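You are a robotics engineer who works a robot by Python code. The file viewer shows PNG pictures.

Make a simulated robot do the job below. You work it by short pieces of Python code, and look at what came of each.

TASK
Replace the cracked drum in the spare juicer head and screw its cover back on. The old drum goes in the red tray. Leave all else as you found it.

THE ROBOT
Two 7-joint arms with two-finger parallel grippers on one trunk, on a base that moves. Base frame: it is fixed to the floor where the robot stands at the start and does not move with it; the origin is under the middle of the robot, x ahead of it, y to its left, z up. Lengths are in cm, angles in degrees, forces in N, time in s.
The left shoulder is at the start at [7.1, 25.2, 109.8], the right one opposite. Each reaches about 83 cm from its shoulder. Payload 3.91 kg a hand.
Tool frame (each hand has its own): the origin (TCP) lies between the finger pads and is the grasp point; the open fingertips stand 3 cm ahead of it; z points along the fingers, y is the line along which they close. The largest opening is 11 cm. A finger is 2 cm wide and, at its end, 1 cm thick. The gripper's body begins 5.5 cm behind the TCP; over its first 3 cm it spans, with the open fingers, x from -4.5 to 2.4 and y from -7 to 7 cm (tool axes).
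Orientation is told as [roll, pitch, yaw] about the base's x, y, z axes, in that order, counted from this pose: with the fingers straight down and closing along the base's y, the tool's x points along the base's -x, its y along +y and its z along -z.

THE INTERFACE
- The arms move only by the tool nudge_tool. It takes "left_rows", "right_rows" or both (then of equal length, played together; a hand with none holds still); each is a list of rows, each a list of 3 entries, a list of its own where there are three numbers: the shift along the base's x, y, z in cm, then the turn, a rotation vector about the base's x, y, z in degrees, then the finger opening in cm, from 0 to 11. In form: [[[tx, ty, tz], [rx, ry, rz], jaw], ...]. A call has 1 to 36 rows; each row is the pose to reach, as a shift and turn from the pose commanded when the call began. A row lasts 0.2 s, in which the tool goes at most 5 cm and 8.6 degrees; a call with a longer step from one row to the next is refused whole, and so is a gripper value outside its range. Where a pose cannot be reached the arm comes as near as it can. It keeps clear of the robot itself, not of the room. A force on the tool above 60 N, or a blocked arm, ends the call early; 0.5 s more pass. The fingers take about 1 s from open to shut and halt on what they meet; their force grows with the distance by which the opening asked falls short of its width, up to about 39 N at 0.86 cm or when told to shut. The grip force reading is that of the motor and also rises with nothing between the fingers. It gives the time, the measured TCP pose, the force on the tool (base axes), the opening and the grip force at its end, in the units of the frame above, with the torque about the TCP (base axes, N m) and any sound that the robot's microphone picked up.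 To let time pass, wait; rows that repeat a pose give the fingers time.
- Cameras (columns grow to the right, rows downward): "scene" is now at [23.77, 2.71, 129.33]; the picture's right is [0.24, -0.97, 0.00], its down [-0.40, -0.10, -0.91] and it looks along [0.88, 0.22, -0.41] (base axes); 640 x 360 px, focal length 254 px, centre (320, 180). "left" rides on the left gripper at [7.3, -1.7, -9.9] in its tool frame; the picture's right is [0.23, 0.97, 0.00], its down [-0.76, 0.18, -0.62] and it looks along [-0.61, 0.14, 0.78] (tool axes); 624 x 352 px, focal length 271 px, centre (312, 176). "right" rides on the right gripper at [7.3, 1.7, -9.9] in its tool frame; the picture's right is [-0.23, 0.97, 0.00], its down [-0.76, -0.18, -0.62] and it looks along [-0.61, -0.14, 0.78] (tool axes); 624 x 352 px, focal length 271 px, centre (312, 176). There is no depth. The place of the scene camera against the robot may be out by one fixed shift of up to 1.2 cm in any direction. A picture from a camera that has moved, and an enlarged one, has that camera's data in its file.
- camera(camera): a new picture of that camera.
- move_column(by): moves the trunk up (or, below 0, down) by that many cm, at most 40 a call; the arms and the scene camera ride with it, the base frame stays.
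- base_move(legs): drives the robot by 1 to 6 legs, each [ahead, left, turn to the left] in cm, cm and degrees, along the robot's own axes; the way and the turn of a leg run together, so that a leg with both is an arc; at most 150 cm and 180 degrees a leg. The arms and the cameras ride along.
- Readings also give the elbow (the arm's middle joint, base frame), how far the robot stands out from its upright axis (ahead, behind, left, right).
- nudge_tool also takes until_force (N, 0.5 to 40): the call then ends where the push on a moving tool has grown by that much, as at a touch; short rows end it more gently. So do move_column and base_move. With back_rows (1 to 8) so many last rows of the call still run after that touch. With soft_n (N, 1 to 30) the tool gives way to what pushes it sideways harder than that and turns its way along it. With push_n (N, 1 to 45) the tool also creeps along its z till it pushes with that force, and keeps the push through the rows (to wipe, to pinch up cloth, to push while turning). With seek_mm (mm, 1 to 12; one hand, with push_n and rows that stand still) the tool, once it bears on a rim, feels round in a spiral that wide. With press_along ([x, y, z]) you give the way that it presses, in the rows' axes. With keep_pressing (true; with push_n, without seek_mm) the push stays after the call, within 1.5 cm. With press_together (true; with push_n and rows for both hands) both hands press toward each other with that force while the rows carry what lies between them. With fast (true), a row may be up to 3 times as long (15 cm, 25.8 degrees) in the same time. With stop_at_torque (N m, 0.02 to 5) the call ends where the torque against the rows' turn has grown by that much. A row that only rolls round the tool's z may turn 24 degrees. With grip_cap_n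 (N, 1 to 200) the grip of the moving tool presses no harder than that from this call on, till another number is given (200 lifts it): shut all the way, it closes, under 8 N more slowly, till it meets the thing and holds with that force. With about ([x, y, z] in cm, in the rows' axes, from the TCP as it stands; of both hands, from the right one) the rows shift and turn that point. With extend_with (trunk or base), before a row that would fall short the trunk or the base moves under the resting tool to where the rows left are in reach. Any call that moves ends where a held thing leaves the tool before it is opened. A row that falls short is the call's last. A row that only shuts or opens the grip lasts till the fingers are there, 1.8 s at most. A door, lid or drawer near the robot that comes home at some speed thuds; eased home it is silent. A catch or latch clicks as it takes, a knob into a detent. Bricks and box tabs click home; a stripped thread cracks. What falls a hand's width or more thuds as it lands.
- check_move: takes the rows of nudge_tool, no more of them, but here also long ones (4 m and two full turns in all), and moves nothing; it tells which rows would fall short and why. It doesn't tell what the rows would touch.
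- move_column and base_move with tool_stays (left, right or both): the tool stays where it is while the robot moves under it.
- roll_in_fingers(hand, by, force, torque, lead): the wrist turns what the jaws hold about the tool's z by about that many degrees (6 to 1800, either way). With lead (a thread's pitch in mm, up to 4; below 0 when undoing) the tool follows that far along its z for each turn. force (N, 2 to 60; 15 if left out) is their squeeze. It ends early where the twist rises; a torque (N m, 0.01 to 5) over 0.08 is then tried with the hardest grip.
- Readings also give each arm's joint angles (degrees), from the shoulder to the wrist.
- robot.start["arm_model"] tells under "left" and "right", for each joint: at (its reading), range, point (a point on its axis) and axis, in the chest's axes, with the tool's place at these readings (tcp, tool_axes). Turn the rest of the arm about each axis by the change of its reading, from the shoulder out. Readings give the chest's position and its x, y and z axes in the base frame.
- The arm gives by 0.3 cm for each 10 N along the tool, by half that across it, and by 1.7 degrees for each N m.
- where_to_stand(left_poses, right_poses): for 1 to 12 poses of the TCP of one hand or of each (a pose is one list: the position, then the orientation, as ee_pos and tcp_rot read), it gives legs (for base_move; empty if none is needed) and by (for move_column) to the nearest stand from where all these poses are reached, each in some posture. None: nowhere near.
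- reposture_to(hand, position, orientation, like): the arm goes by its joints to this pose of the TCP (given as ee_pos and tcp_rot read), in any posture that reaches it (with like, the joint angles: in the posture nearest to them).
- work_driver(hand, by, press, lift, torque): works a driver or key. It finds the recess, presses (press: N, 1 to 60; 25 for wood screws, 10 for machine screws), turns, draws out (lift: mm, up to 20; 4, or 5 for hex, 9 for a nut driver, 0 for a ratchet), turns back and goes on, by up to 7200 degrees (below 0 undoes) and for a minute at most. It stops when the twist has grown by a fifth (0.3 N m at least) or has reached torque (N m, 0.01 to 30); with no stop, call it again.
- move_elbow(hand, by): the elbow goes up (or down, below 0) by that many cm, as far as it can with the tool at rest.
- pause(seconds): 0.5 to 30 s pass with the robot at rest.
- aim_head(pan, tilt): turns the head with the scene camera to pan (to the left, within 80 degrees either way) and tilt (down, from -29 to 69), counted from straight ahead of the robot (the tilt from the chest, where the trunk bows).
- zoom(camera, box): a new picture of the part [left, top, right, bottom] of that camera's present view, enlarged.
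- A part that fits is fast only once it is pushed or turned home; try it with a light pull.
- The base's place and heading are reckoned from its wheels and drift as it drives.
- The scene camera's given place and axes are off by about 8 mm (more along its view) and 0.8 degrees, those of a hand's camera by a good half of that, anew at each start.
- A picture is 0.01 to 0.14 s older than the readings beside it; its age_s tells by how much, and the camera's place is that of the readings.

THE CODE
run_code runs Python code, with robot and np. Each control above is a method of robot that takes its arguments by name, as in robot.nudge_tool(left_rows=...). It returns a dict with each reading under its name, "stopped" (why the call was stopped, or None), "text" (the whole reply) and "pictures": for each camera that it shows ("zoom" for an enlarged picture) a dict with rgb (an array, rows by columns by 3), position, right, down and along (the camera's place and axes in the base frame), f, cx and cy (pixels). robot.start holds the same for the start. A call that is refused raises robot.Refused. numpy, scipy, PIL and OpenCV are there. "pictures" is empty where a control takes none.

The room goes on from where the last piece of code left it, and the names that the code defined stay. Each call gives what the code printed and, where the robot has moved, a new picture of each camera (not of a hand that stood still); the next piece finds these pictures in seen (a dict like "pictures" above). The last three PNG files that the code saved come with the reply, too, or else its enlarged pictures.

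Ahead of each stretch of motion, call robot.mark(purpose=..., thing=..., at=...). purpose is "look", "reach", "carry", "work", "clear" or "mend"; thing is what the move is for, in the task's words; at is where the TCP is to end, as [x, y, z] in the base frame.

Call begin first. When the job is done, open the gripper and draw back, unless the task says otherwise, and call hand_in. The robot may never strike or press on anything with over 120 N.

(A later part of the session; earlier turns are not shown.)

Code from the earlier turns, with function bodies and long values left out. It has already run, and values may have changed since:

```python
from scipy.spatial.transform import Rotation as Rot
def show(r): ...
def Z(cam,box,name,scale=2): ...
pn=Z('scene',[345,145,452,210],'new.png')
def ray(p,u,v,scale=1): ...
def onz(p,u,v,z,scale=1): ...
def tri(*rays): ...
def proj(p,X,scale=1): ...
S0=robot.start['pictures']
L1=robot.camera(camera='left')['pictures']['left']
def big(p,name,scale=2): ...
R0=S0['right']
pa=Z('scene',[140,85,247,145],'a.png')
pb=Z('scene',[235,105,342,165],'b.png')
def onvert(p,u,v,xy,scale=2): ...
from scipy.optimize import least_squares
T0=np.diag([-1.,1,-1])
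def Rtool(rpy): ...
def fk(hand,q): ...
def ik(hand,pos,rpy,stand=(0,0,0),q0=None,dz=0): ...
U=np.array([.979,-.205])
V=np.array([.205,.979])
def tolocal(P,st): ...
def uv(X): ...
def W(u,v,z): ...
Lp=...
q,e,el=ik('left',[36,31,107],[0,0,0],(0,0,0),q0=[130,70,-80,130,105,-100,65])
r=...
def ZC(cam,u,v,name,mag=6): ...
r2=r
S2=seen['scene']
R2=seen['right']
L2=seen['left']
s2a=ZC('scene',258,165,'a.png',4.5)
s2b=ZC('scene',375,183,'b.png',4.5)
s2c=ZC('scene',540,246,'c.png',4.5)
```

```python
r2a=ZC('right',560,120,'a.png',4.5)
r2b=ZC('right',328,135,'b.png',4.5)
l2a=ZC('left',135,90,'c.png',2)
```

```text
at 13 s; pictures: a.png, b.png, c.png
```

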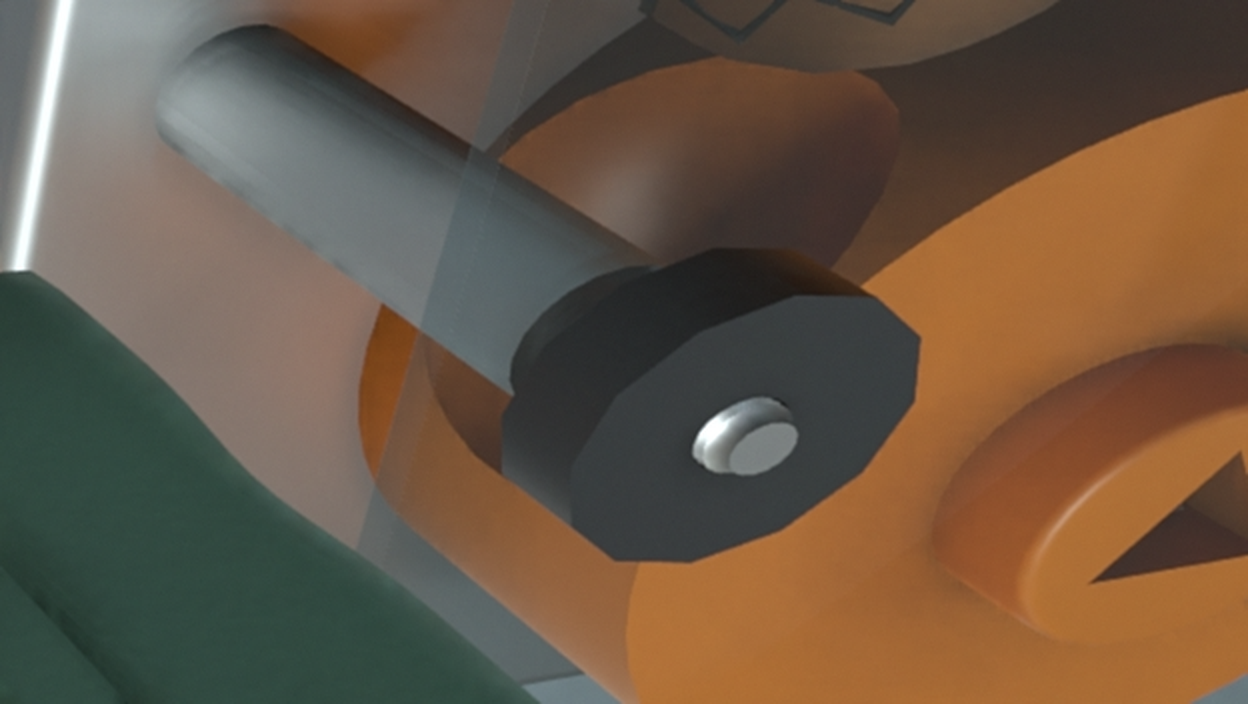

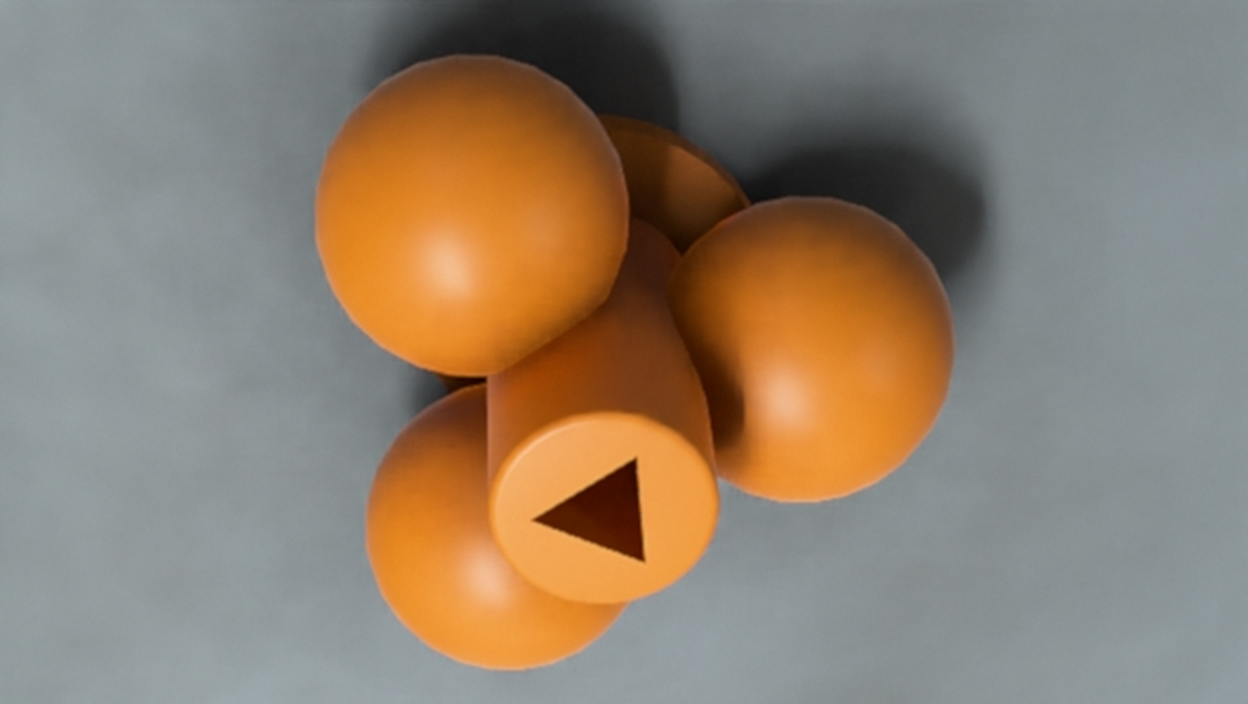

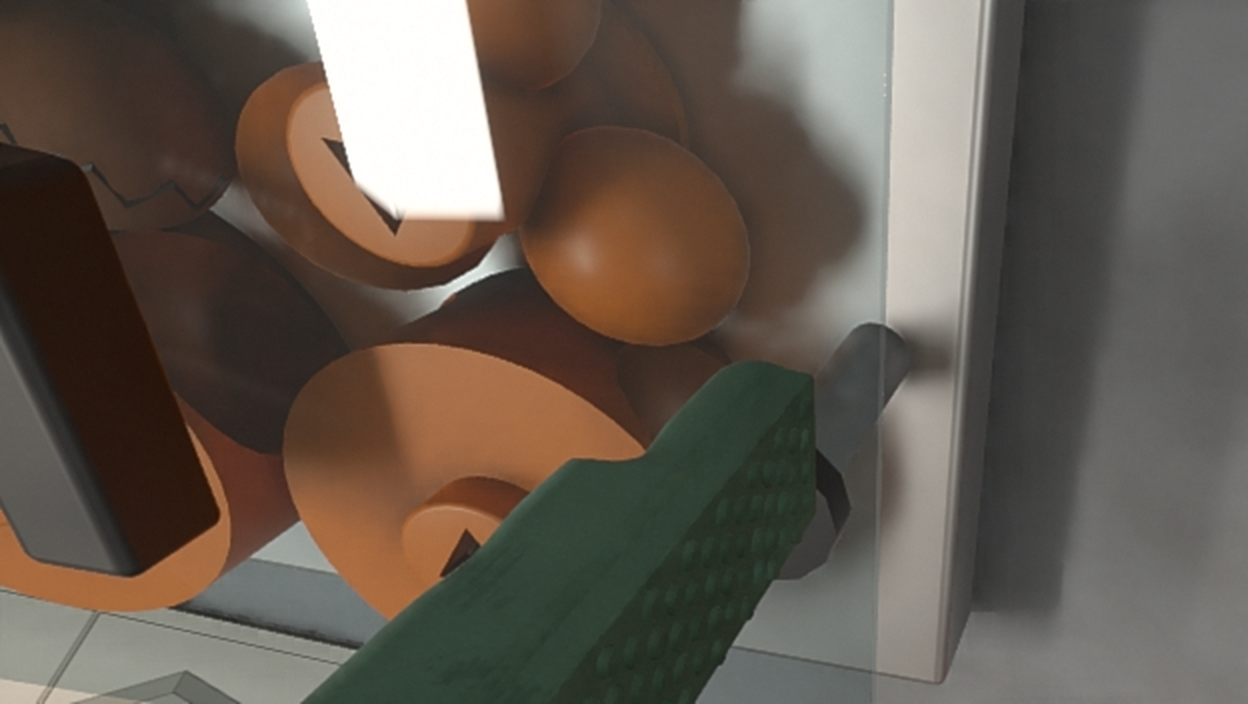

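```python
def ray(p,u,v,scale=1):
    u=(u+0.5)/scale; v=(v+0.5)/scale
    d=np.array(p['along'])+np.array(p['right'])*(u-p['cx'])/p['f']+np.array(p['down'])*(v-p['cy'])/p['f']
    return np.array(p['position'],float),d/np.linalg.norm(d)
def proj(p,X,scale=1):
    d=np.array(X,float)-p['position']; z=d@p['along']
    u=p['cx']+p['f']*(d@p['right'])/z; v=p['cy']+p['f']*(d@p['down'])/z
    return np.stack([u*scale-0.5,v*scale-0.5],-1)
print('studR S2+R2',tri(ray(s2b,972,327,2),ray(r2a,763,448,2)))
print('studR S2+S1',tri(ray(s2b,972,327,2),ray(pb,688,152,2)))
print('studL S2+S1',tri(ray(s2a,343,148,2),ray(pa,517,126,2)))
for a,b,c in [((779,162),(645,563),(676,181)),((790,261),(637,458),(649,242)),((898,246),(533,520),(749,239))]:
    print('new',tri(ray(s2c,*a,2),ray(r2b,*b,2)),tri(ray(s2c,*a,2),ray(pn,*c,2)))
print('base BL top',tri(ray(s2a,621,66,2),ray(l2a,943,684,2)))
print('left drum apex',tri(ray(s2a,733,501,2),ray(l2a,396,236,2)),tri(ray(s2a,733,501,2),ray(pa,788,418,2)))
print('left drum r',tri(ray(s2a,750,596,2),ray(l2a,322,139,2)),tri(ray(s2a,750,596,2),ray(pa,776,476,2)))
for a,b in [((393,498),(212,305)),((307,575),(117,348)),((432,604),(212,370))]:
    print('old',tri(ray(s2b,*a,2),ray(pb,*b,2)))
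print('female R',tri(ray(s2b,544,99,2),ray(r2a,1089,583,2)),tri(ray(s2b,473,158,2),ray(r2a,1241,452,2)))
rf1=ZC('right',205,175,'a.png',4); rf2=ZC('right',455,125,'b.png',4); s2f=ZC('scene',100,95,'c.png',3.5)
```

```text
studR S2+R2 (array([63.93, 12.83, 96.49]), [0.16, 0.16])
studR S2+S1 (array([64.14, 12.69, 95.8 ]), [0.07, 0.07])
studL S2+S1 (array([70.35, 39.68, 94.89]), [0.13, 0.13])
new (array([ 62.29, -10.01,  89.26]), [0.2, 0.2]) (array([ 62.21, -10.21,  88.73]), [0.14, 0.14])
new (array([60.57, -9.43, 89.23]), [0.21, 0.21]) (array([60.45, -9.58, 88.76]), [0.13, 0.13])
new (array([ 60.88, -11.18,  89.32]), [0.2, 0.2]) (array([ 60.79, -11.4 ,  88.78]), [0.15, 0.15])
base BL top (array([80.89, 38.78, 86.74]), [0.46, 0.46])
left drum apex (array([64.2 , 32.03, 94.3 ]), [0.29, 0.29]) (array([64.98, 32.48, 92.69]), [0.08, 0.08])
left drum r (array([62.47, 31.45, 94.33]), [0.29, 0.29]) (array([63.16, 31.87, 92.76]), [0.1, 0.1])
old (array([62.39, 20.93, 93.05]), [0.01, 0.01])
old (array([61.04, 22.2 , 93.  ]), [0.03, 0.03])
old (array([60.58, 20.34, 93.11]), [0.01, 0.01])
female R (array([69.99, 18.4 , 94.01]), [0.19, 0.19]) (array([68.63, 19.63, 94.02]), [0.19, 0.19])
at 13 s; pictures: a.png, b.png, c.png
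```

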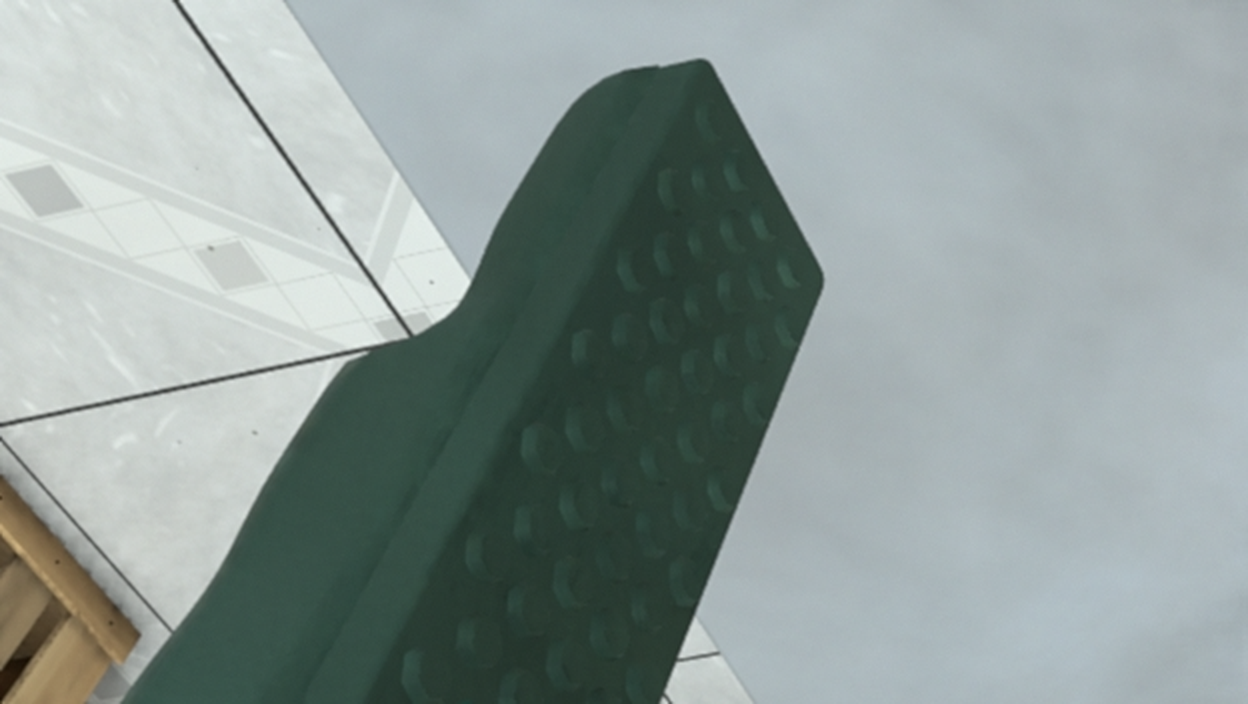

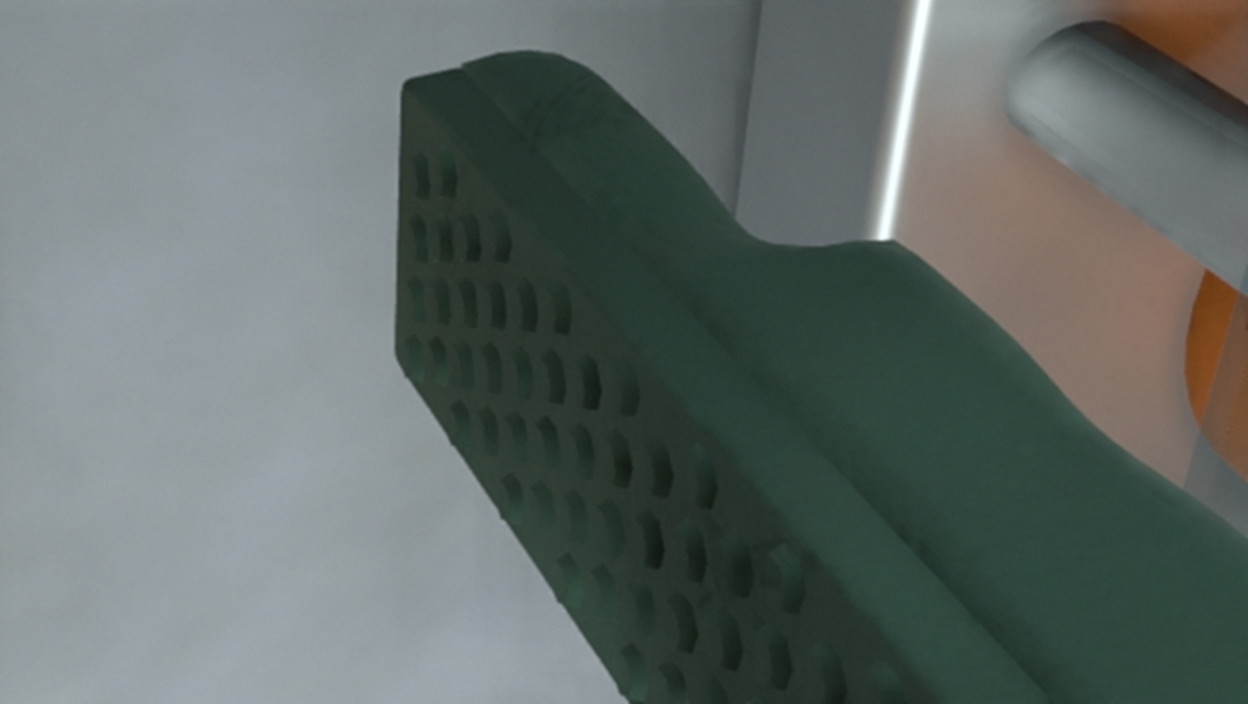

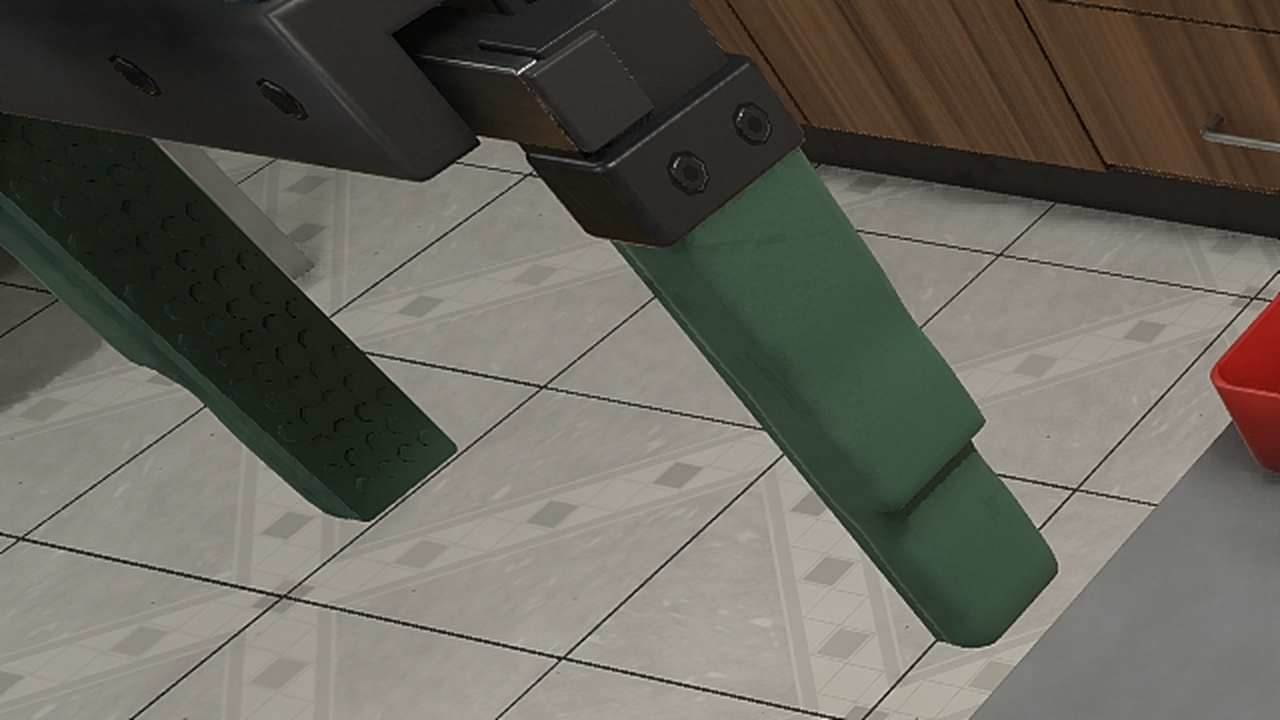

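```python
lf1=ZC('left',175,130,'a.png',4); lf2=ZC('left',430,178,'b.png',4)
def toolpose(r,h): return np.array(r[h+'_ee_pos'],float),Rtool(r[h+'_tcp_rot'])
for h,ps in (('right',(rf1,rf2)),('left',(lf1,lf2))):
    P,R=toolpose(r2,h)
    print(h,'cam in tool',R.T@(ps[0]['position']-P), ps[0]['f'],ps[0]['cx'],ps[0]['cy'])
    print(np.round(R.T@np.array([ps[0]['right'],ps[0]['down'],ps[0]['along']]).T,4).T.tolist())
    for p,sy in zip(ps,(-1,1)):
        print([proj(p,P+R@np.array([sx,sy*5.5,3]),2) for sx in (1,-1)])
P,R=toolpose(r2,'left');print([proj(s2f,P+R@np.array([sx,sy*5.5,3]),2) for sy in (1,-1) for sx in (1,-1)])
```

```text
right cam in tool [ 7.14  1.6  -9.87] 1084.8 740.0 180.0
[[-0.2302, 0.9731, -0.0034], [-0.7603, -0.182, -0.6236], [-0.6074, -0.141, 0.7817]]
[array([666.5 ,  56.06]), array([790.6 , 285.21])]
[array([325.27,  92.41]), array([323.3, 376.7])]
left cam in tool [  7.44  -1.8  -10.03] 1084.8 860.0 360.0
[[0.2261, 0.9741, -0.0002], [-0.7622, 0.1768, -0.6226], [-0.6065, 0.141, 0.7825]]
[array([910.25, 102.53]), array([910.26, 376.66])]
[array([489.36,  60.68]), array([369.23, 283.4 ])]
[array([379.57, 490.88]), array([473.72, 413.17]), array([961.54, 611.88]), array([1038.96,  525.31])]
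at 13 s; pictures: a.png, b.png
```

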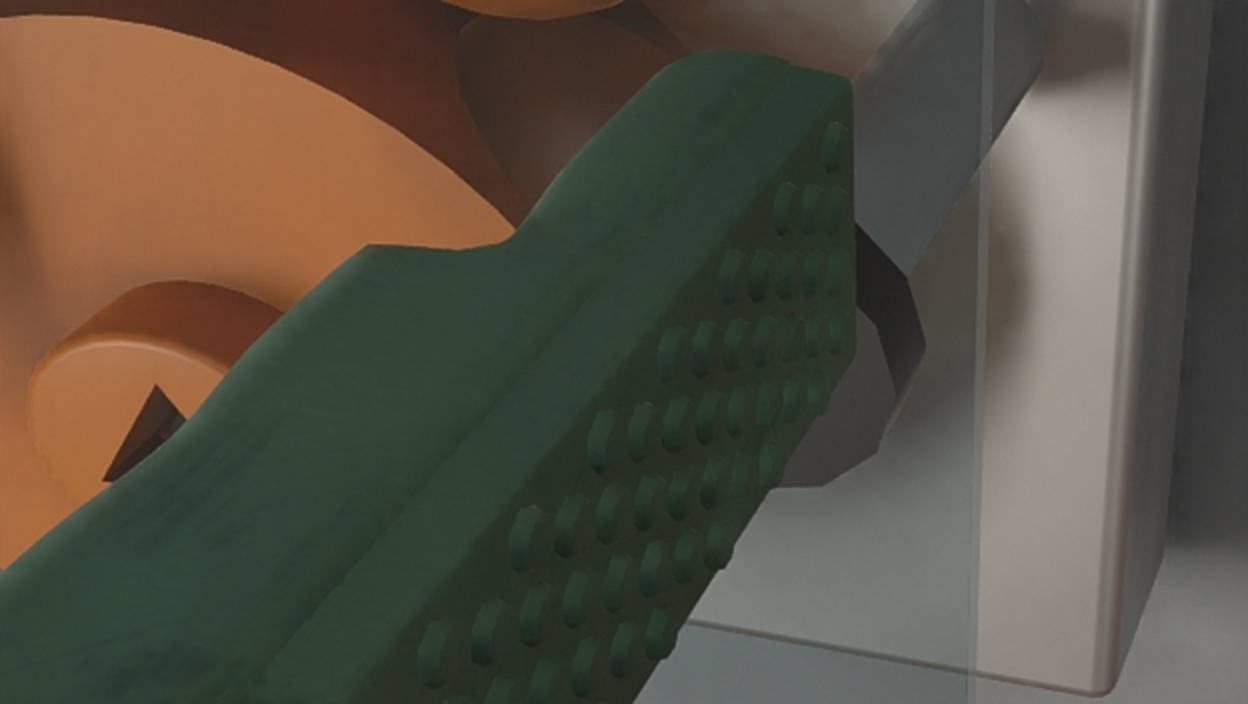

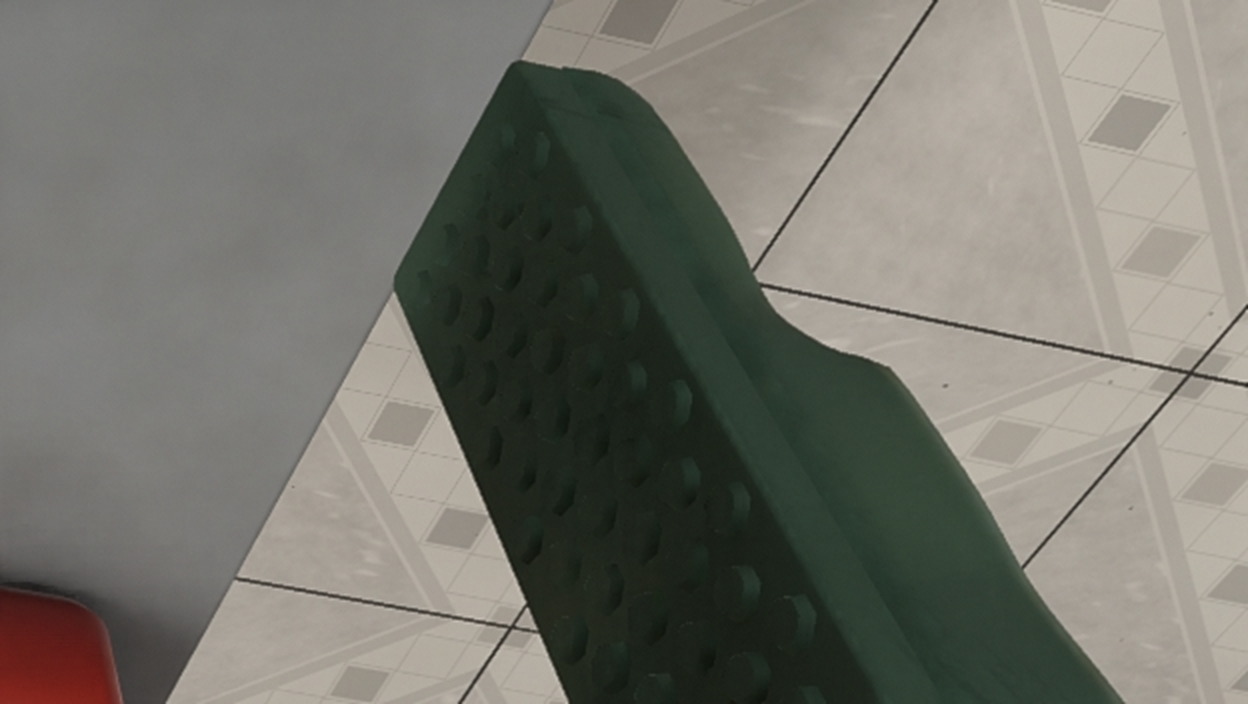

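```python
NOM={'right':(np.array([7.3,1.7,-9.9]),None),'left':(np.array([7.3,-1.7,-9.9]),None)}
def camR(p):
    M=np.array([p['right'],p['down'],p['along']]).T;u,_,vt=np.linalg.svd(M);return u@vt
def orth(M):
    u,_,vt=np.linalg.svd(M);return u@vt
Ms=[];ts=[]
for h,p,rr in (('right',R0,robot.start),('right',R2,r2),('left',S0['left'],robot.start),('left',L2,r2)):
    P,R=toolpose(rr,h);M=R.T@camR(p);t=R.T@(p['position']-P)
    if h=='left': M=np.diag([1,-1,1])@M@np.diag([-1,1,1]);t=t*[1,-1,1]
    Ms.append(M);ts.append(t);print(t,Rot.from_matrix(M).as_rotvec(degrees=True))
Mn=orth(np.mean(Ms,0))
NOM={'right':(np.array([7.3,1.7,-9.9]),Mn),'left':(np.array([7.3,-1.7,-9.9]),np.diag([1,-1,1])@Mn@np.diag([-1,1,1]))}
def tool_from_cam(p,h):
    R=camR(p)@NOM[h][1].T;return p['position']-R@NOM[h][0],R
def avgpose(ps): return np.mean([a for a,_ in ps],0),orth(np.mean([b for _,b in ps],0))
# views: key -> (camera, P, R) ; for hands P,R is the tool pose
VW={}
VW['S2']=('scene',S2['position'].copy(),camR(S2))
VW['R2']=('right',*avgpose([toolpose(r2,'right'),tool_from_cam(R2,'right'),(np.array([49.47,-6.85,108.87]),Rtool([-.1,0,-11.5]))]))
VW['L2']=('left',*avgpose([toolpose(r2,'left'),tool_from_cam(L2,'left'),(np.array([65.12,48.89,107.03]),Rtool([-.2,0,-11.3]))]))
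OBS=[] # (view, point, xn, yn, sigma)
def ob(view,pt,p,u,v,s=1.5,scale=2):
    OBS.append((view,pt,((u+.5)/scale-p['cx'])/p['f'],((v+.5)/scale-p['cy'])/p['f'],s/scale/p['f']))
def F(view,sx,sy,gap=11): return ('F',view,sx,sy,gap)
for v_,p,sx,sy,uv_ in [('R2',rf1,1,-1,(708,58)),('R2',rf1,-1,-1,(827,278)),('R2',rf2,1,1,(402,80)),('R2',rf2,-1,1,(395,358)),
  ('L2',lf1,1,-1,(853,78)),('L2',lf1,-1,-1,(856,358)),('L2',lf2,1,1,(516,59)),('L2',lf2,-1,1,(392,283))]:
    ob(v_,F(v_,sx,sy),p,*uv_,s=2.5)
ob('S2',F('L2',1,1),s2f,368,523,3);ob('S2',F('L2',-1,1),s2f,460,450,3)
for v_,p,L in (('R2',R0,[(235,571),(393,549),(852,483),(1080,451)]),('L2',L1,[(194,471),(422,503),(888,567),(1050,588)])):
    for k,uv_ in enumerate(L): ob(v_,('B',v_,k),p,*uv_,s=2)
ob('S2','studR',s2b,972,327);ob('R2','studR',r2a,763,448)
ob('S2','studL',s2a,343,148)
for k,(a,b) in enumerate([((779,162),(645,563)),((790,261),(637,458)),((898,246),(533,520))]):
    ob('S2',f'new{k}',s2c,*a);ob('R2',f'new{k}',r2b,*b)
ob('S2','BL',s2a,621,66,4);ob('L2','BL',l2a,943,684,3)
ob('S2','ld0',s2a,733,501);ob('L2','ld0',l2a,396,236)
ob('S2','ld2',s2a,750,596);ob('L2','ld2',l2a,322,139)
ob('S2','ld1',s2a,637,571)
ob('S2','fr2',s2b,544,99);ob('R2','fr2',r2a,1089,583)
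ob('S2','fr0',s2b,473,158);ob('R2','fr0',r2a,1241,452)
ob('S2','fr1',s2b,437,78)
ob('S2','fl0',s2a,877,192);ob('L2','fl0',lf1,155,383)
ob('S2','fl2',s2a,957,137);ob('L2','fl2',lf1,102,483)
ob('S2','fl1',s2a,858,117)
for k,a in enumerate([(393,498),(307,575),(432,604)]): ob('S2',f'old{k}',s2b,*a)
PT={'studR':[64,12.8,96.3],'studL':[69,38.5,96.3],'BL':[80.9,38.8,86.7]}
EQZ=[('studR','studL')]+[('ld0',k) for k in ('ld1','ld2','fr0','fr1','fr2','fl0','fl1','fl2','old0','old1','old2')]+[('new0','new1'),('new0','new2')]
EXTRA=[]
CAL={}
def BA(verbose=True):
    global CAL,SOL
    names=sorted({o[1] for o in OBS if isinstance(o[1],str)});views=list(VW);cams=['scene','left','right']
    for n in names:
        if n not in PT:
            o=[o for o in OBS if o[1]==n][0];c,P,R=VW[o[0]]
            if c!='scene': P,R=P+R@NOM[c][0],R@NOM[c][1]
            d=R@[o[2],o[3],1];PT[n]=P+d*(90-P[2])/d[2]
    g0=np.array([1,5.5,3,2.4,4.2,2.0,-6.2,-6.2]);gs=np.array([.1,.08,.08,.2,1,1,1,1])
    x0=np.r_[np.zeros(18),g0,np.zeros(6*len(views)),np.ravel([PT[n] for n in names])]
    def un(x):
        C={c:(x[6*i:6*i+3],Rot.from_rotvec(x[6*i+3:6*i+6],degrees=True).as_matrix()) for i,c in enumerate(cams)}
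        g=x[18:26];T={};K={}
        for i,v in enumerate(views):
            c,P,R=VW[v];e=x[26+6*i:32+6*i];P=P+e[:3];R=Rot.from_rotvec(e[3:],degrees=True).as_matrix()@R;T[v]=(P,R)
            K[v]=(P+R@C[c][0],R@C[c][1]) if c=='scene' else (P+R@(NOM[c][0]+C[c][0]),R@NOM[c][1]@C[c][1])
        X=dict(zip(names,x[26+6*len(views):].reshape(-1,3)));return C,g,T,K,X
    def f(x):
        C,g,T,K,X=un(x);res=[]
        for v,pt,a,b,s in OBS:
            if isinstance(pt,str): Y=X[pt]
            elif pt[0]=='F': Y=T[pt[1]][0]+T[pt[1]][1]@[pt[2]*g[0],pt[3]*(g[1]-5.5+pt[4]/2),g[2]]
            else: Y=T[pt[1]][0]+T[pt[1]][1]@[g[3],[-g[4],-g[5],g[5],g[4]][pt[2]],[g[6],g[7],g[7],g[6]][pt[2]]]
            d=K[v][1].T@(Y-K[v][0]);res+=[(d[0]/d[2]-a)/s,(d[1]/d[2]-b)/s]
        res+=list(x[:6]/[.8,.8,.8,.6,.6,.6])+list(x[6:18]/np.tile([.3,.3,.3,.35,.35,.35],2))+list((g-g0)/gs)
        res+=list(x[26:26+6*len(views)]/np.tile([.05,.05,.05,.08,.08,.08],len(views)))
        res+=[(X[a][2]-X[b][2])/.03 for a,b in EQZ if a in X and b in X]
        for e in EXTRA: res+=list(e(X,T))
        return np.array(res)
    s=least_squares(f,x0);C,g,T,K,X=un(s.x);CAL=C;SOL=(C,g,T,K,X);PT.update(X)
    sd=np.sqrt(np.diag(np.linalg.inv(s.jac.T@s.jac)))
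    if verbose:
        print('cost',round(2*s.cost,1),len(s.fun)-len(x0));print(s.x[:18].reshape(3,6),g)
        for i,o in enumerate(OBS):
            if np.abs(s.fun[2*i:2*i+2]).max()>2: print('big',o[:2],s.fun[2*i:2*i+2])
        for n,e in zip(names,sd[26+6*len(views):].reshape(-1,3)):
            if verbose is True or n.startswith(verbose): print(n,X[n],e)
BA()
```

```text
[ 7.45  1.81 -9.9 ] [-27.29 -34.67  98.86]
[ 7.14  1.6  -9.87] [-27.55 -34.49  98.98]
[ 7.18  1.7  -9.9 ] [-27.48 -34.24  98.78]
[  7.44   1.8  -10.03] [-27.38 -34.49  98.7 ]
cost 15.6 54
[[ 0.81 -0.03 -0.27  0.66 -0.42  0.08]
 [-0.15  0.1   0.19  0.17 -0.14  0.02]
 [-0.12 -0.35  0.04 -0.25 -0.36  0.33]] [ 0.97  5.6   2.99  2.35  4.6   2.52 -6.46 -6.46]
BL [81.4  38.67 86.66] [0.22 0.1  0.25]
fl0 [71.31 30.42 93.99] [0.11 0.06 0.15]
fl1 [73.11 31.02 93.99] [0.13 0.07 0.15]
fl2 [72.74 29.18 93.99] [0.11 0.06 0.15]
fr0 [69.08 19.09 93.99] [0.11 0.08 0.15]
fr1 [70.82 19.68 93.99] [0.12 0.09 0.15]
fr2 [70.45 17.85 93.99] [0.11 0.09 0.15]
ld0 [64.64 31.79 93.99] [0.09 0.06 0.15]
ld1 [63.24 33.05 93.99] [0.09 0.07 0.15]
ld2 [62.89 31.2  93.99] [0.09 0.07 0.15]
new0 [ 62.65 -10.7   89.1 ] [0.23 0.12 0.37]
new1 [ 60.9  -10.09  89.1 ] [0.22 0.11 0.37]
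new2 [ 61.24 -11.9   89.11] [0.23 0.13 0.38]
old0 [62.37 20.43 93.99] [0.09 0.09 0.15]
old1 [60.96 21.7  93.99] [0.09 0.09 0.15]
old2 [60.59 19.86 93.99] [0.09 0.09 0.15]
studL [69.49 38.64 96.57] [0.11 0.08 0.14]
studR [64.2  12.23 96.57] [0.09 0.09 0.13]
at 13 s; pictures: none, as the robot has not moved
```

```python
def cal(p,view):
    q=dict(p);P,R=SOL[3][view];q['position']=P;q['right'],q['down'],q['along']=R.T;return q
def poly(p,pts,z,n=12,scale=2):
    X=np.array([onz(p,u,v,z,scale) for u,v in pts]);c=X.mean(0);d=X-c
    a=np.angle(np.mean(np.exp(1j*n*np.arctan2(d[:,1],d[:,0]))))/n
    return c,np.linalg.norm(d,axis=1).mean(),np.degrees(a)
print(poly(cal(s2b,'S2'),[(919,255),(975,254),(1027,274),(1066,314),(1078,362),(1062,404),(1018,428),(959,428),(903,405),(867,363),(857,316),(876,276)],96.25))
print(poly(cal(s2a,'S2'),[(341,92),(393,92),(433,109),(448,140),(439,177),(404,209),(356,230),(303,230),(265,211),(250,179),(261,141),(295,109)],96.25))
CMD={'left':[SOL[2]['L2'][0].copy(),-11.4,11.0],'right':[SOL[2]['R2'][0].copy(),-11.5,11.0]}
print(CMD)
from scipy.interpolate import PchipInterpolator
def path(h,wps,step=3.0,rot=7.5):
    P0,y0,j0=CMD[h]
    A=np.array([[*P0,y0,j0]]+[list(w) for w in wps],float)
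    d=np.diff(A,axis=0);c=np.maximum(np.maximum(np.linalg.norm(d[:,:3],axis=1)/step,np.abs(d[:,3])/rot),0.6)
    s=np.r_[0,np.cumsum(c)];return PchipInterpolator(s/s[-1],A),s[-1]
def ease(t,a=0.2):
    t=np.asarray(t,float);v=1/(1-a)
    return np.where(t<a,v*t*t/(2*a),np.where(t>1-a,1-v*(1-t)**2/(2*a),v*(t-a/2)))
def mkrows(step=3.0,rot=7.5,nmin=2,**hw):
    F_={h:path(h,w,step,rot) for h,w in hw.items()}
    n=max(nmin,int(np.ceil(max(c for _,c in F_.values())*1.2)))
    while True:
        out={};ok=True
        for h,(f,_) in F_.items():
            A=f(ease(np.arange(n+1)/n));d=np.diff(A,axis=0)
            if np.linalg.norm(d[:,:3],axis=1).max()>4.9 or np.abs(d[:,3]).max()>8.5: ok=False
            out[h+'_rows']=[[[float(x) for x in a[:3]-A[0,:3]],[0,0,float(a[3]-A[0,3])],float(np.clip(a[4],0,11))] for a in A[1:]]
        if ok: return out
        n+=1
def brief(r,hs=('left','right')):
    print('t',r['time_s'],'stopped:',r['stopped'])
    for h in hs: print(' ',h,r[h+'_ee_pos'],r[h+'_tcp_rot'],'F',r[h+'_contact_force'],'T',r[h+'_ft_torque'],'gap',r[h+'_finger_gap'],'grip',r[h+'_grasp_force'],'q',r[h+'_joint angles'])
    std=('stopped','time_s','pictures','text','trunk travel left (down, up)','robot x, y, heading','stands out','chest position','chest axes','head pan, tilt')
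    suf=('_ee_pos','_tcp_rot','_contact_force','_ft_torque','_finger_gap','_grasp_force','_joint angles','_elbow')
    ex={k:v for k,v in r.items() if k not in std and not k.endswith(suf)}
    print('  ',ex,'base',r['robot x, y, heading'],'chest',r['chest position'])
def go(left=None,right=None,step=3.0,rot=7.5,nmin=2,hold=0,check=True,**kw):
    global r
    hw={h:w for h,w in (('left',left),('right',right)) if w is not None}
    rows=mkrows(step,rot,nmin,**hw)
    for k in rows: rows[k]+= [rows[k][-1]]*hold
    if check:
        t=robot.check_move(**rows)['text']
        if not t.startswith('every row'): print('NOT MOVED:',t);return None
    r=robot.nudge_tool(**rows,**kw)
    for h,w in hw.items():
        if r['stopped'] is None: CMD[h]=[np.array(w[-1][:3],float),w[-1][3],w[-1][4]]
        else: CMD[h]=[np.array(r[h+'_ee_pos']),r[h+'_tcp_rot'][2],w[-1][4]]
    brief(r,list(hw));return r
```

```text
(array([64.22, 12.21, 96.25]), np.float64(1.606607529189234), np.float64(-11.511723049124408))
(array([69.55, 38.66, 96.25]), np.float64(1.6036099539764652), np.float64(-11.179490094133921))
{'left': [array([ 65.19,  48.92, 106.93]), -11.4, 11.0], 'right': [array([ 49.54,  -6.79, 108.87]), -11.5, 11.0]}
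at 13 s; pictures: none, as the robot has not moved
```

```python
robot.mark(purpose='reach',thing='cover nuts',at=[64.2,12.2,101.2])
go(left=[[69.0,39.8,103.0,-78,6],[69.5,38.65,101.2,-86.4,5.5]],right=[[62.8,10.3,103.5,-78,6],[64.2,12.22,101.2,-86.4,5.5]])
```

```text
t 15.9 stopped: None
  left [69.57, 38.57, 101.19] [-0.2, 0.0, -86.4] F [-0.1, 1.1, 0.1] T [0.02, -0.01, 0.01] gap 5.53 grip 0.0 q [124.9, 50.6, -76.3, 120.7, 102.2, -103.4, -2.9]
  right [64.26, 12.29, 101.18] [-0.2, -0.3, -86.6] F [0.2, -0.6, -0.2] T [0.01, -0.01, 0.02] gap 5.63 grip 0.1 q [138.2, 23.0, -92.2, 109.3, -72.4, 89.4, -19.2]
   {"left joints allow a turn about the tool's z of": [170.0, -180.0], "right joints allow a turn about the tool's z of": [210.0, -150.0]} base [23.55, 25.74, -11.6] chest [28.99, 24.78, 110.74]
at 16 s; pictures: scene, right, left
```

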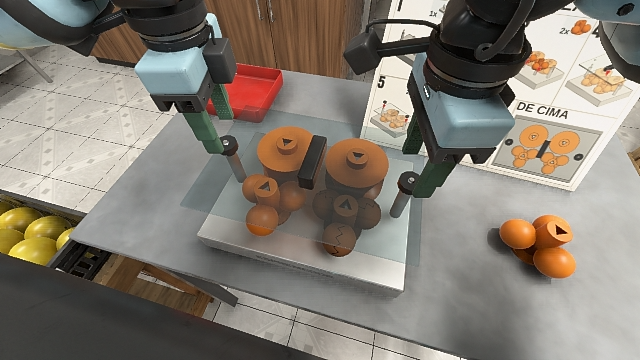

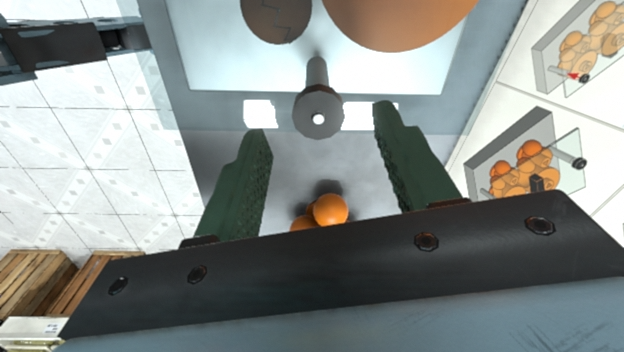

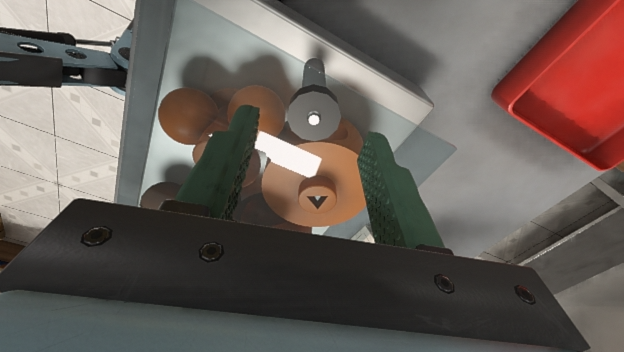

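```python
r3=r
r3a=ZC('right',318,122,'a.png',3.6); l3a=ZC('left',312,150,'b.png',2.8); s3a=ZC('scene',315,170,'c.png',2.4)
for h,p in (('right',r3a),('left',l3a)):
    P,R=tool_from_cam(p,h);print(P,Rot.from_matrix(R@T0).as_euler('xyz',degrees=True))
print(s3a['position'],S2['position'],Rot.from_matrix(camR(s3a)@camR(S2).T).as_rotvec(degrees=True))
```

```text
[ 64.2   12.26 101.18] [ -0.18  -0.22 -86.5 ]
[ 69.5   38.43 101.26] [ -0.21  -0.02 -86.53]
[ 44.59  23.7  123.8 ] [ 44.59  23.71 123.76] [0.   0.01 0.  ]
at 16 s; pictures: a.png, b.png, c.png
```

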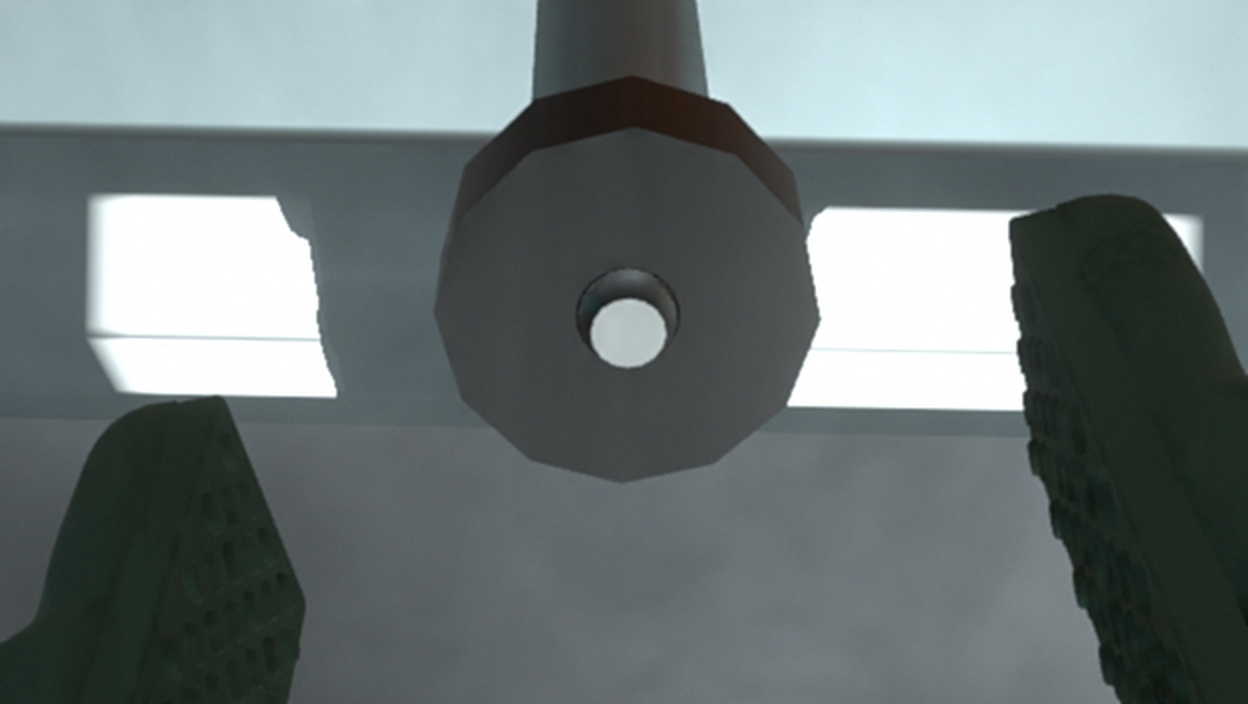

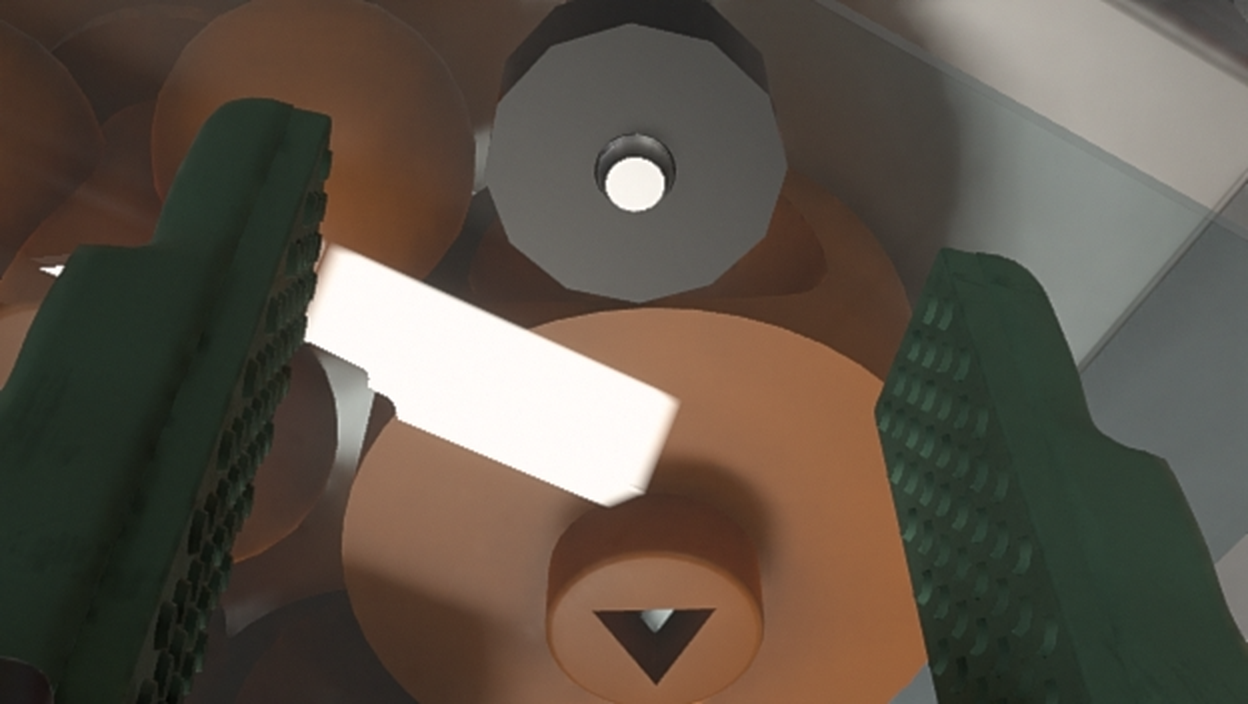

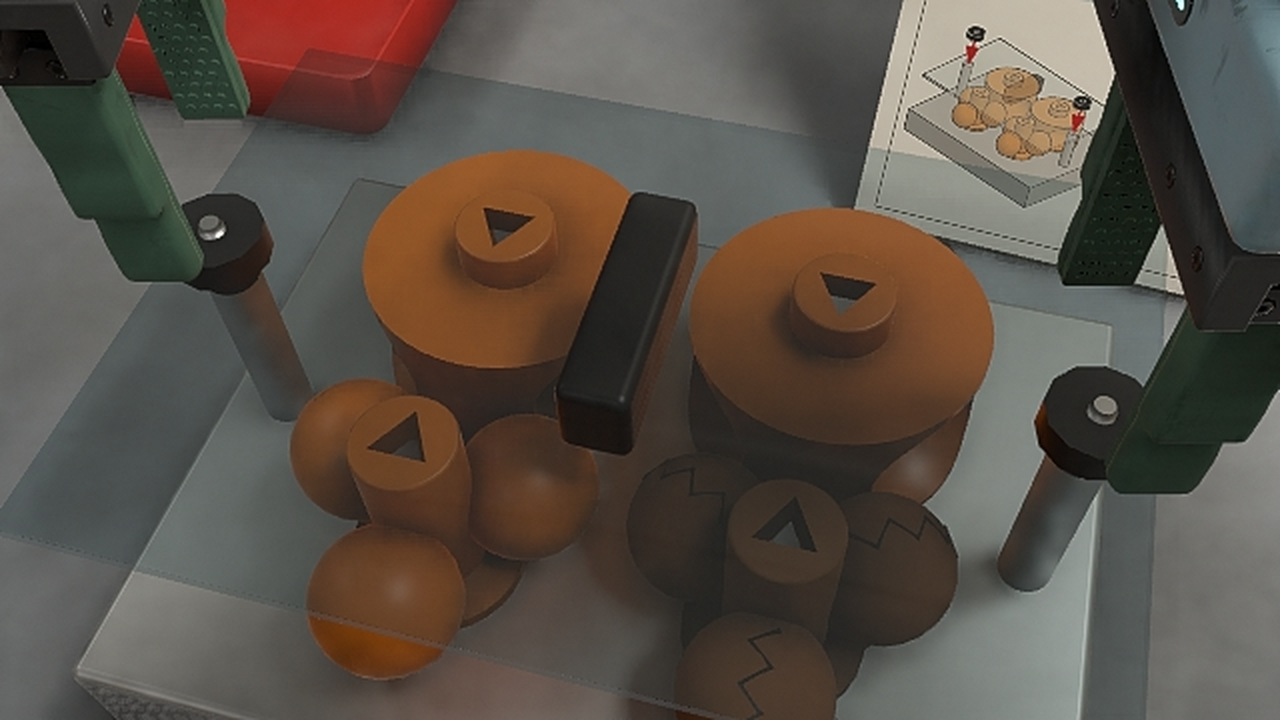

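```python
def addview(name,h,rr,p,usecmd=True):
    L=[toolpose(rr,h),tool_from_cam(p,h)]
    P,R=avgpose(L)
    if usecmd: P=(2*P+CMD[h][0])/3
    VW[name]=(h,P,R)
addview('R3','right',r3,r3a);addview('L3','left',r3,l3a)
ob('R3','studR',r3a,628.5,332.5);ob('L3','studL',l3a,635,183.5)
ob('L3','fl0',l3a,592,611);ob('L3','fl1',l3a,718,608);ob('L3','fl2',l3a,656,686)
gR,gL=5.58,5.53
ob('R3',F('R3',1,-1,gR),r3a,223,395,3);ob('R3',F('R3',-1,-1,gR),r3a,307,602,3);ob('R3',F('R3',1,1,gR),r3a,1008,218,3)
ob('L3',F('L3',1,-1,gL),l3a,331,115,3);ob('L3',F('L3',1,1,gL),l3a,943,247,3);ob('L3',F('L3',-1,1,gL),l3a,873,410,3)
ob('S2',F('L3',1,1,gL),s3a,183,119,2);ob('S2',F('L3',-1,1,gL),s3a,246,119,2)
ob('S2',F('R3',1,1,gR),s3a,1061,285,2);ob('S2',F('R3',-1,1,gR),s3a,1135,285,2)
BA(('stud','old','new'))
for v,n in (('R3','studR'),('L3','studL')): print(v,SOL[2][v][0],PT[n]-SOL[2][v][0])
p=cal(r3a,'R3');vs=[(635,127),(738,155),(805,228),(821,319),(788,404),(715,463),(622,483),(529,460),(461,399),(434,311),(457,222),(531,151)]
for z in (96.1,96.2,96.3): print(poly(p,vs,z))
p=cal(s2b,'S2')
for z in (96.2,):
    a=onz(p,959,428,z,2);print(a,onvert(p,939,467,a))
    a=onz(p,1018,428,z,2);print(a,onvert(p,997,468,a))
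p=cal(s2a,'S2');print('post top front',onvert(p,378,283,PT['studL'][:2]-0.8*np.array([.86,.51])))
l3=cal(seen['left'],'L3');p=cal(s3a,'S2');print('cover BL',tri(ray(l3,457.5,148),ray(p,306,47,2)))
print('handle',tri(ray(cal(l2a,'L2'),221,517,2),ray(cal(l2a,'L2'),221,517,2),ray(p,634,240,2)))
```

```text
cost 22.4 84
[[ 0.85  0.02 -0.3   0.76 -0.44  0.09]
 [-0.13  0.07  0.18  0.08 -0.08  0.01]
 [-0.09 -0.33  0.02 -0.32 -0.43  0.35]] [ 0.97  5.61  2.99  2.33  4.64  2.55 -6.45 -6.45]
new0 [ 62.69 -10.76  89.07] [0.17 0.08 0.26]
new1 [ 60.94 -10.15  89.06] [0.16 0.08 0.26]
new2 [ 61.28 -11.96  89.08] [0.16 0.09 0.27]
old0 [62.4  20.4  93.96] [0.05 0.05 0.1 ]
old1 [61.   21.68 93.96] [0.05 0.05 0.1 ]
old2 [60.62 19.83 93.96] [0.05 0.05 0.1 ]
studL [69.56 38.66 96.56] [0.04 0.04 0.09]
studR [64.22 12.19 96.57] [0.04 0.05 0.09]
R3 [ 64.24  12.28 101.18] [-0.02 -0.08 -4.61]
L3 [ 69.49  38.53 101.22] [ 0.08  0.14 -4.66]
(array([64.2, 12.1, 96.1]), np.float64(1.6273201559323436), np.float64(-11.358806177082508))
(array([64.21, 12.15, 96.2 ]), np.float64(1.6164127413397973), np.float64(-11.35880617708247))
(array([64.22, 12.2 , 96.3 ]), np.float64(1.6055053267472505), np.float64(-11.358806177082496))
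[62.7  12.49 96.2 ] [62.7  12.48 95.14]
[62.75 11.65 96.2 ] [62.74 11.63 95.12]
post top front [68.67 38.57 94.18]
cover BL (array([80.24, 38.56, 94.63]), [0.0, 0.0])
handle (array([70.8 , 25.69, 94.97]), [0.08, 0.08, 0.17])
at 16 s; pictures: none, as the robot has not moved
```

```python
CMD['left'][0]=SOL[2]['L3'][0].copy();CMD['right'][0]=SOL[2]['R3'][0].copy()
NL=PT['studL'][:2].copy();NR=PT['studR'][:2].copy()
robot.mark(purpose='reach',thing='cover nuts',at=[*map(float,NR),98.05])
go(left=[[*NL,98.05,-86.4,4.2]],right=[[*NR,98.05,-86.4,4.2]],step=1.0)
if r['stopped'] is None:
    go(left=[[*NL,98.05,-86.4,2.5]],right=[[*NR,98.05,-86.4,2.5]],nmin=1,hold=2)
```

```text
t 17.2 stopped: None
  left [69.6, 38.76, 98.23] [-0.2, 0.1, -86.5] F [-0.3, -0.5, 0.3] T [-0.01, -0.02, 0.02] gap 4.17 grip 0.1 q [121.3, 51.7, -77.7, 122.1, 98.3, -100.9, -3.6]
  right [64.19, 12.02, 98.14] [-0.2, -0.3, -86.6] F [-0.3, 0.1, -0.4] T [0.0, -0.01, 0.0] gap 4.09 grip 0.0 q [135.3, 23.5, -94.1, 111.1, -76.0, 87.2, -18.3]
   {"left joints allow a turn about the tool's z of": [170.0, -170.0], "right joints allow a turn about the tool's z of": [210.0, -150.0]} base [23.55, 25.74, -11.6] chest [28.97, 24.78, 110.74]
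t 18.2 stopped: None
  left [69.55, 38.76, 98.22] [-0.5, 0.1, -86.5] F [-2.7, -0.1, -0.3] T [0.02, -0.07, 0.02] gap 3.01 grip 21.1 q [121.3, 51.7, -77.7, 122.0, 98.4, -100.9, -3.7]
  right [64.17, 12.03, 98.12] [-0.1, -0.3, -86.6] F [0.2, 0.5, 0.2] T [-0.01, 0.0, 0.01] gap 2.99 grip 23.3 q [135.2, 23.4, -94.1, 110.9, -76.1, 87.1, -18.4]
   {'left_mean force': [-2.16, -0.41, 0.43], 'right_mean force': [1.49, 0.08, -0.13], "left joints allow a turn about the tool's z of": [170.0, -170.0], "right joints allow a turn about the tool's z of": [210.0, -150.0]} base [23.54, 25.74, -11.6] chest [28.96, 24.78, 110.74]
at 18 s; pictures: scene, right, left
```

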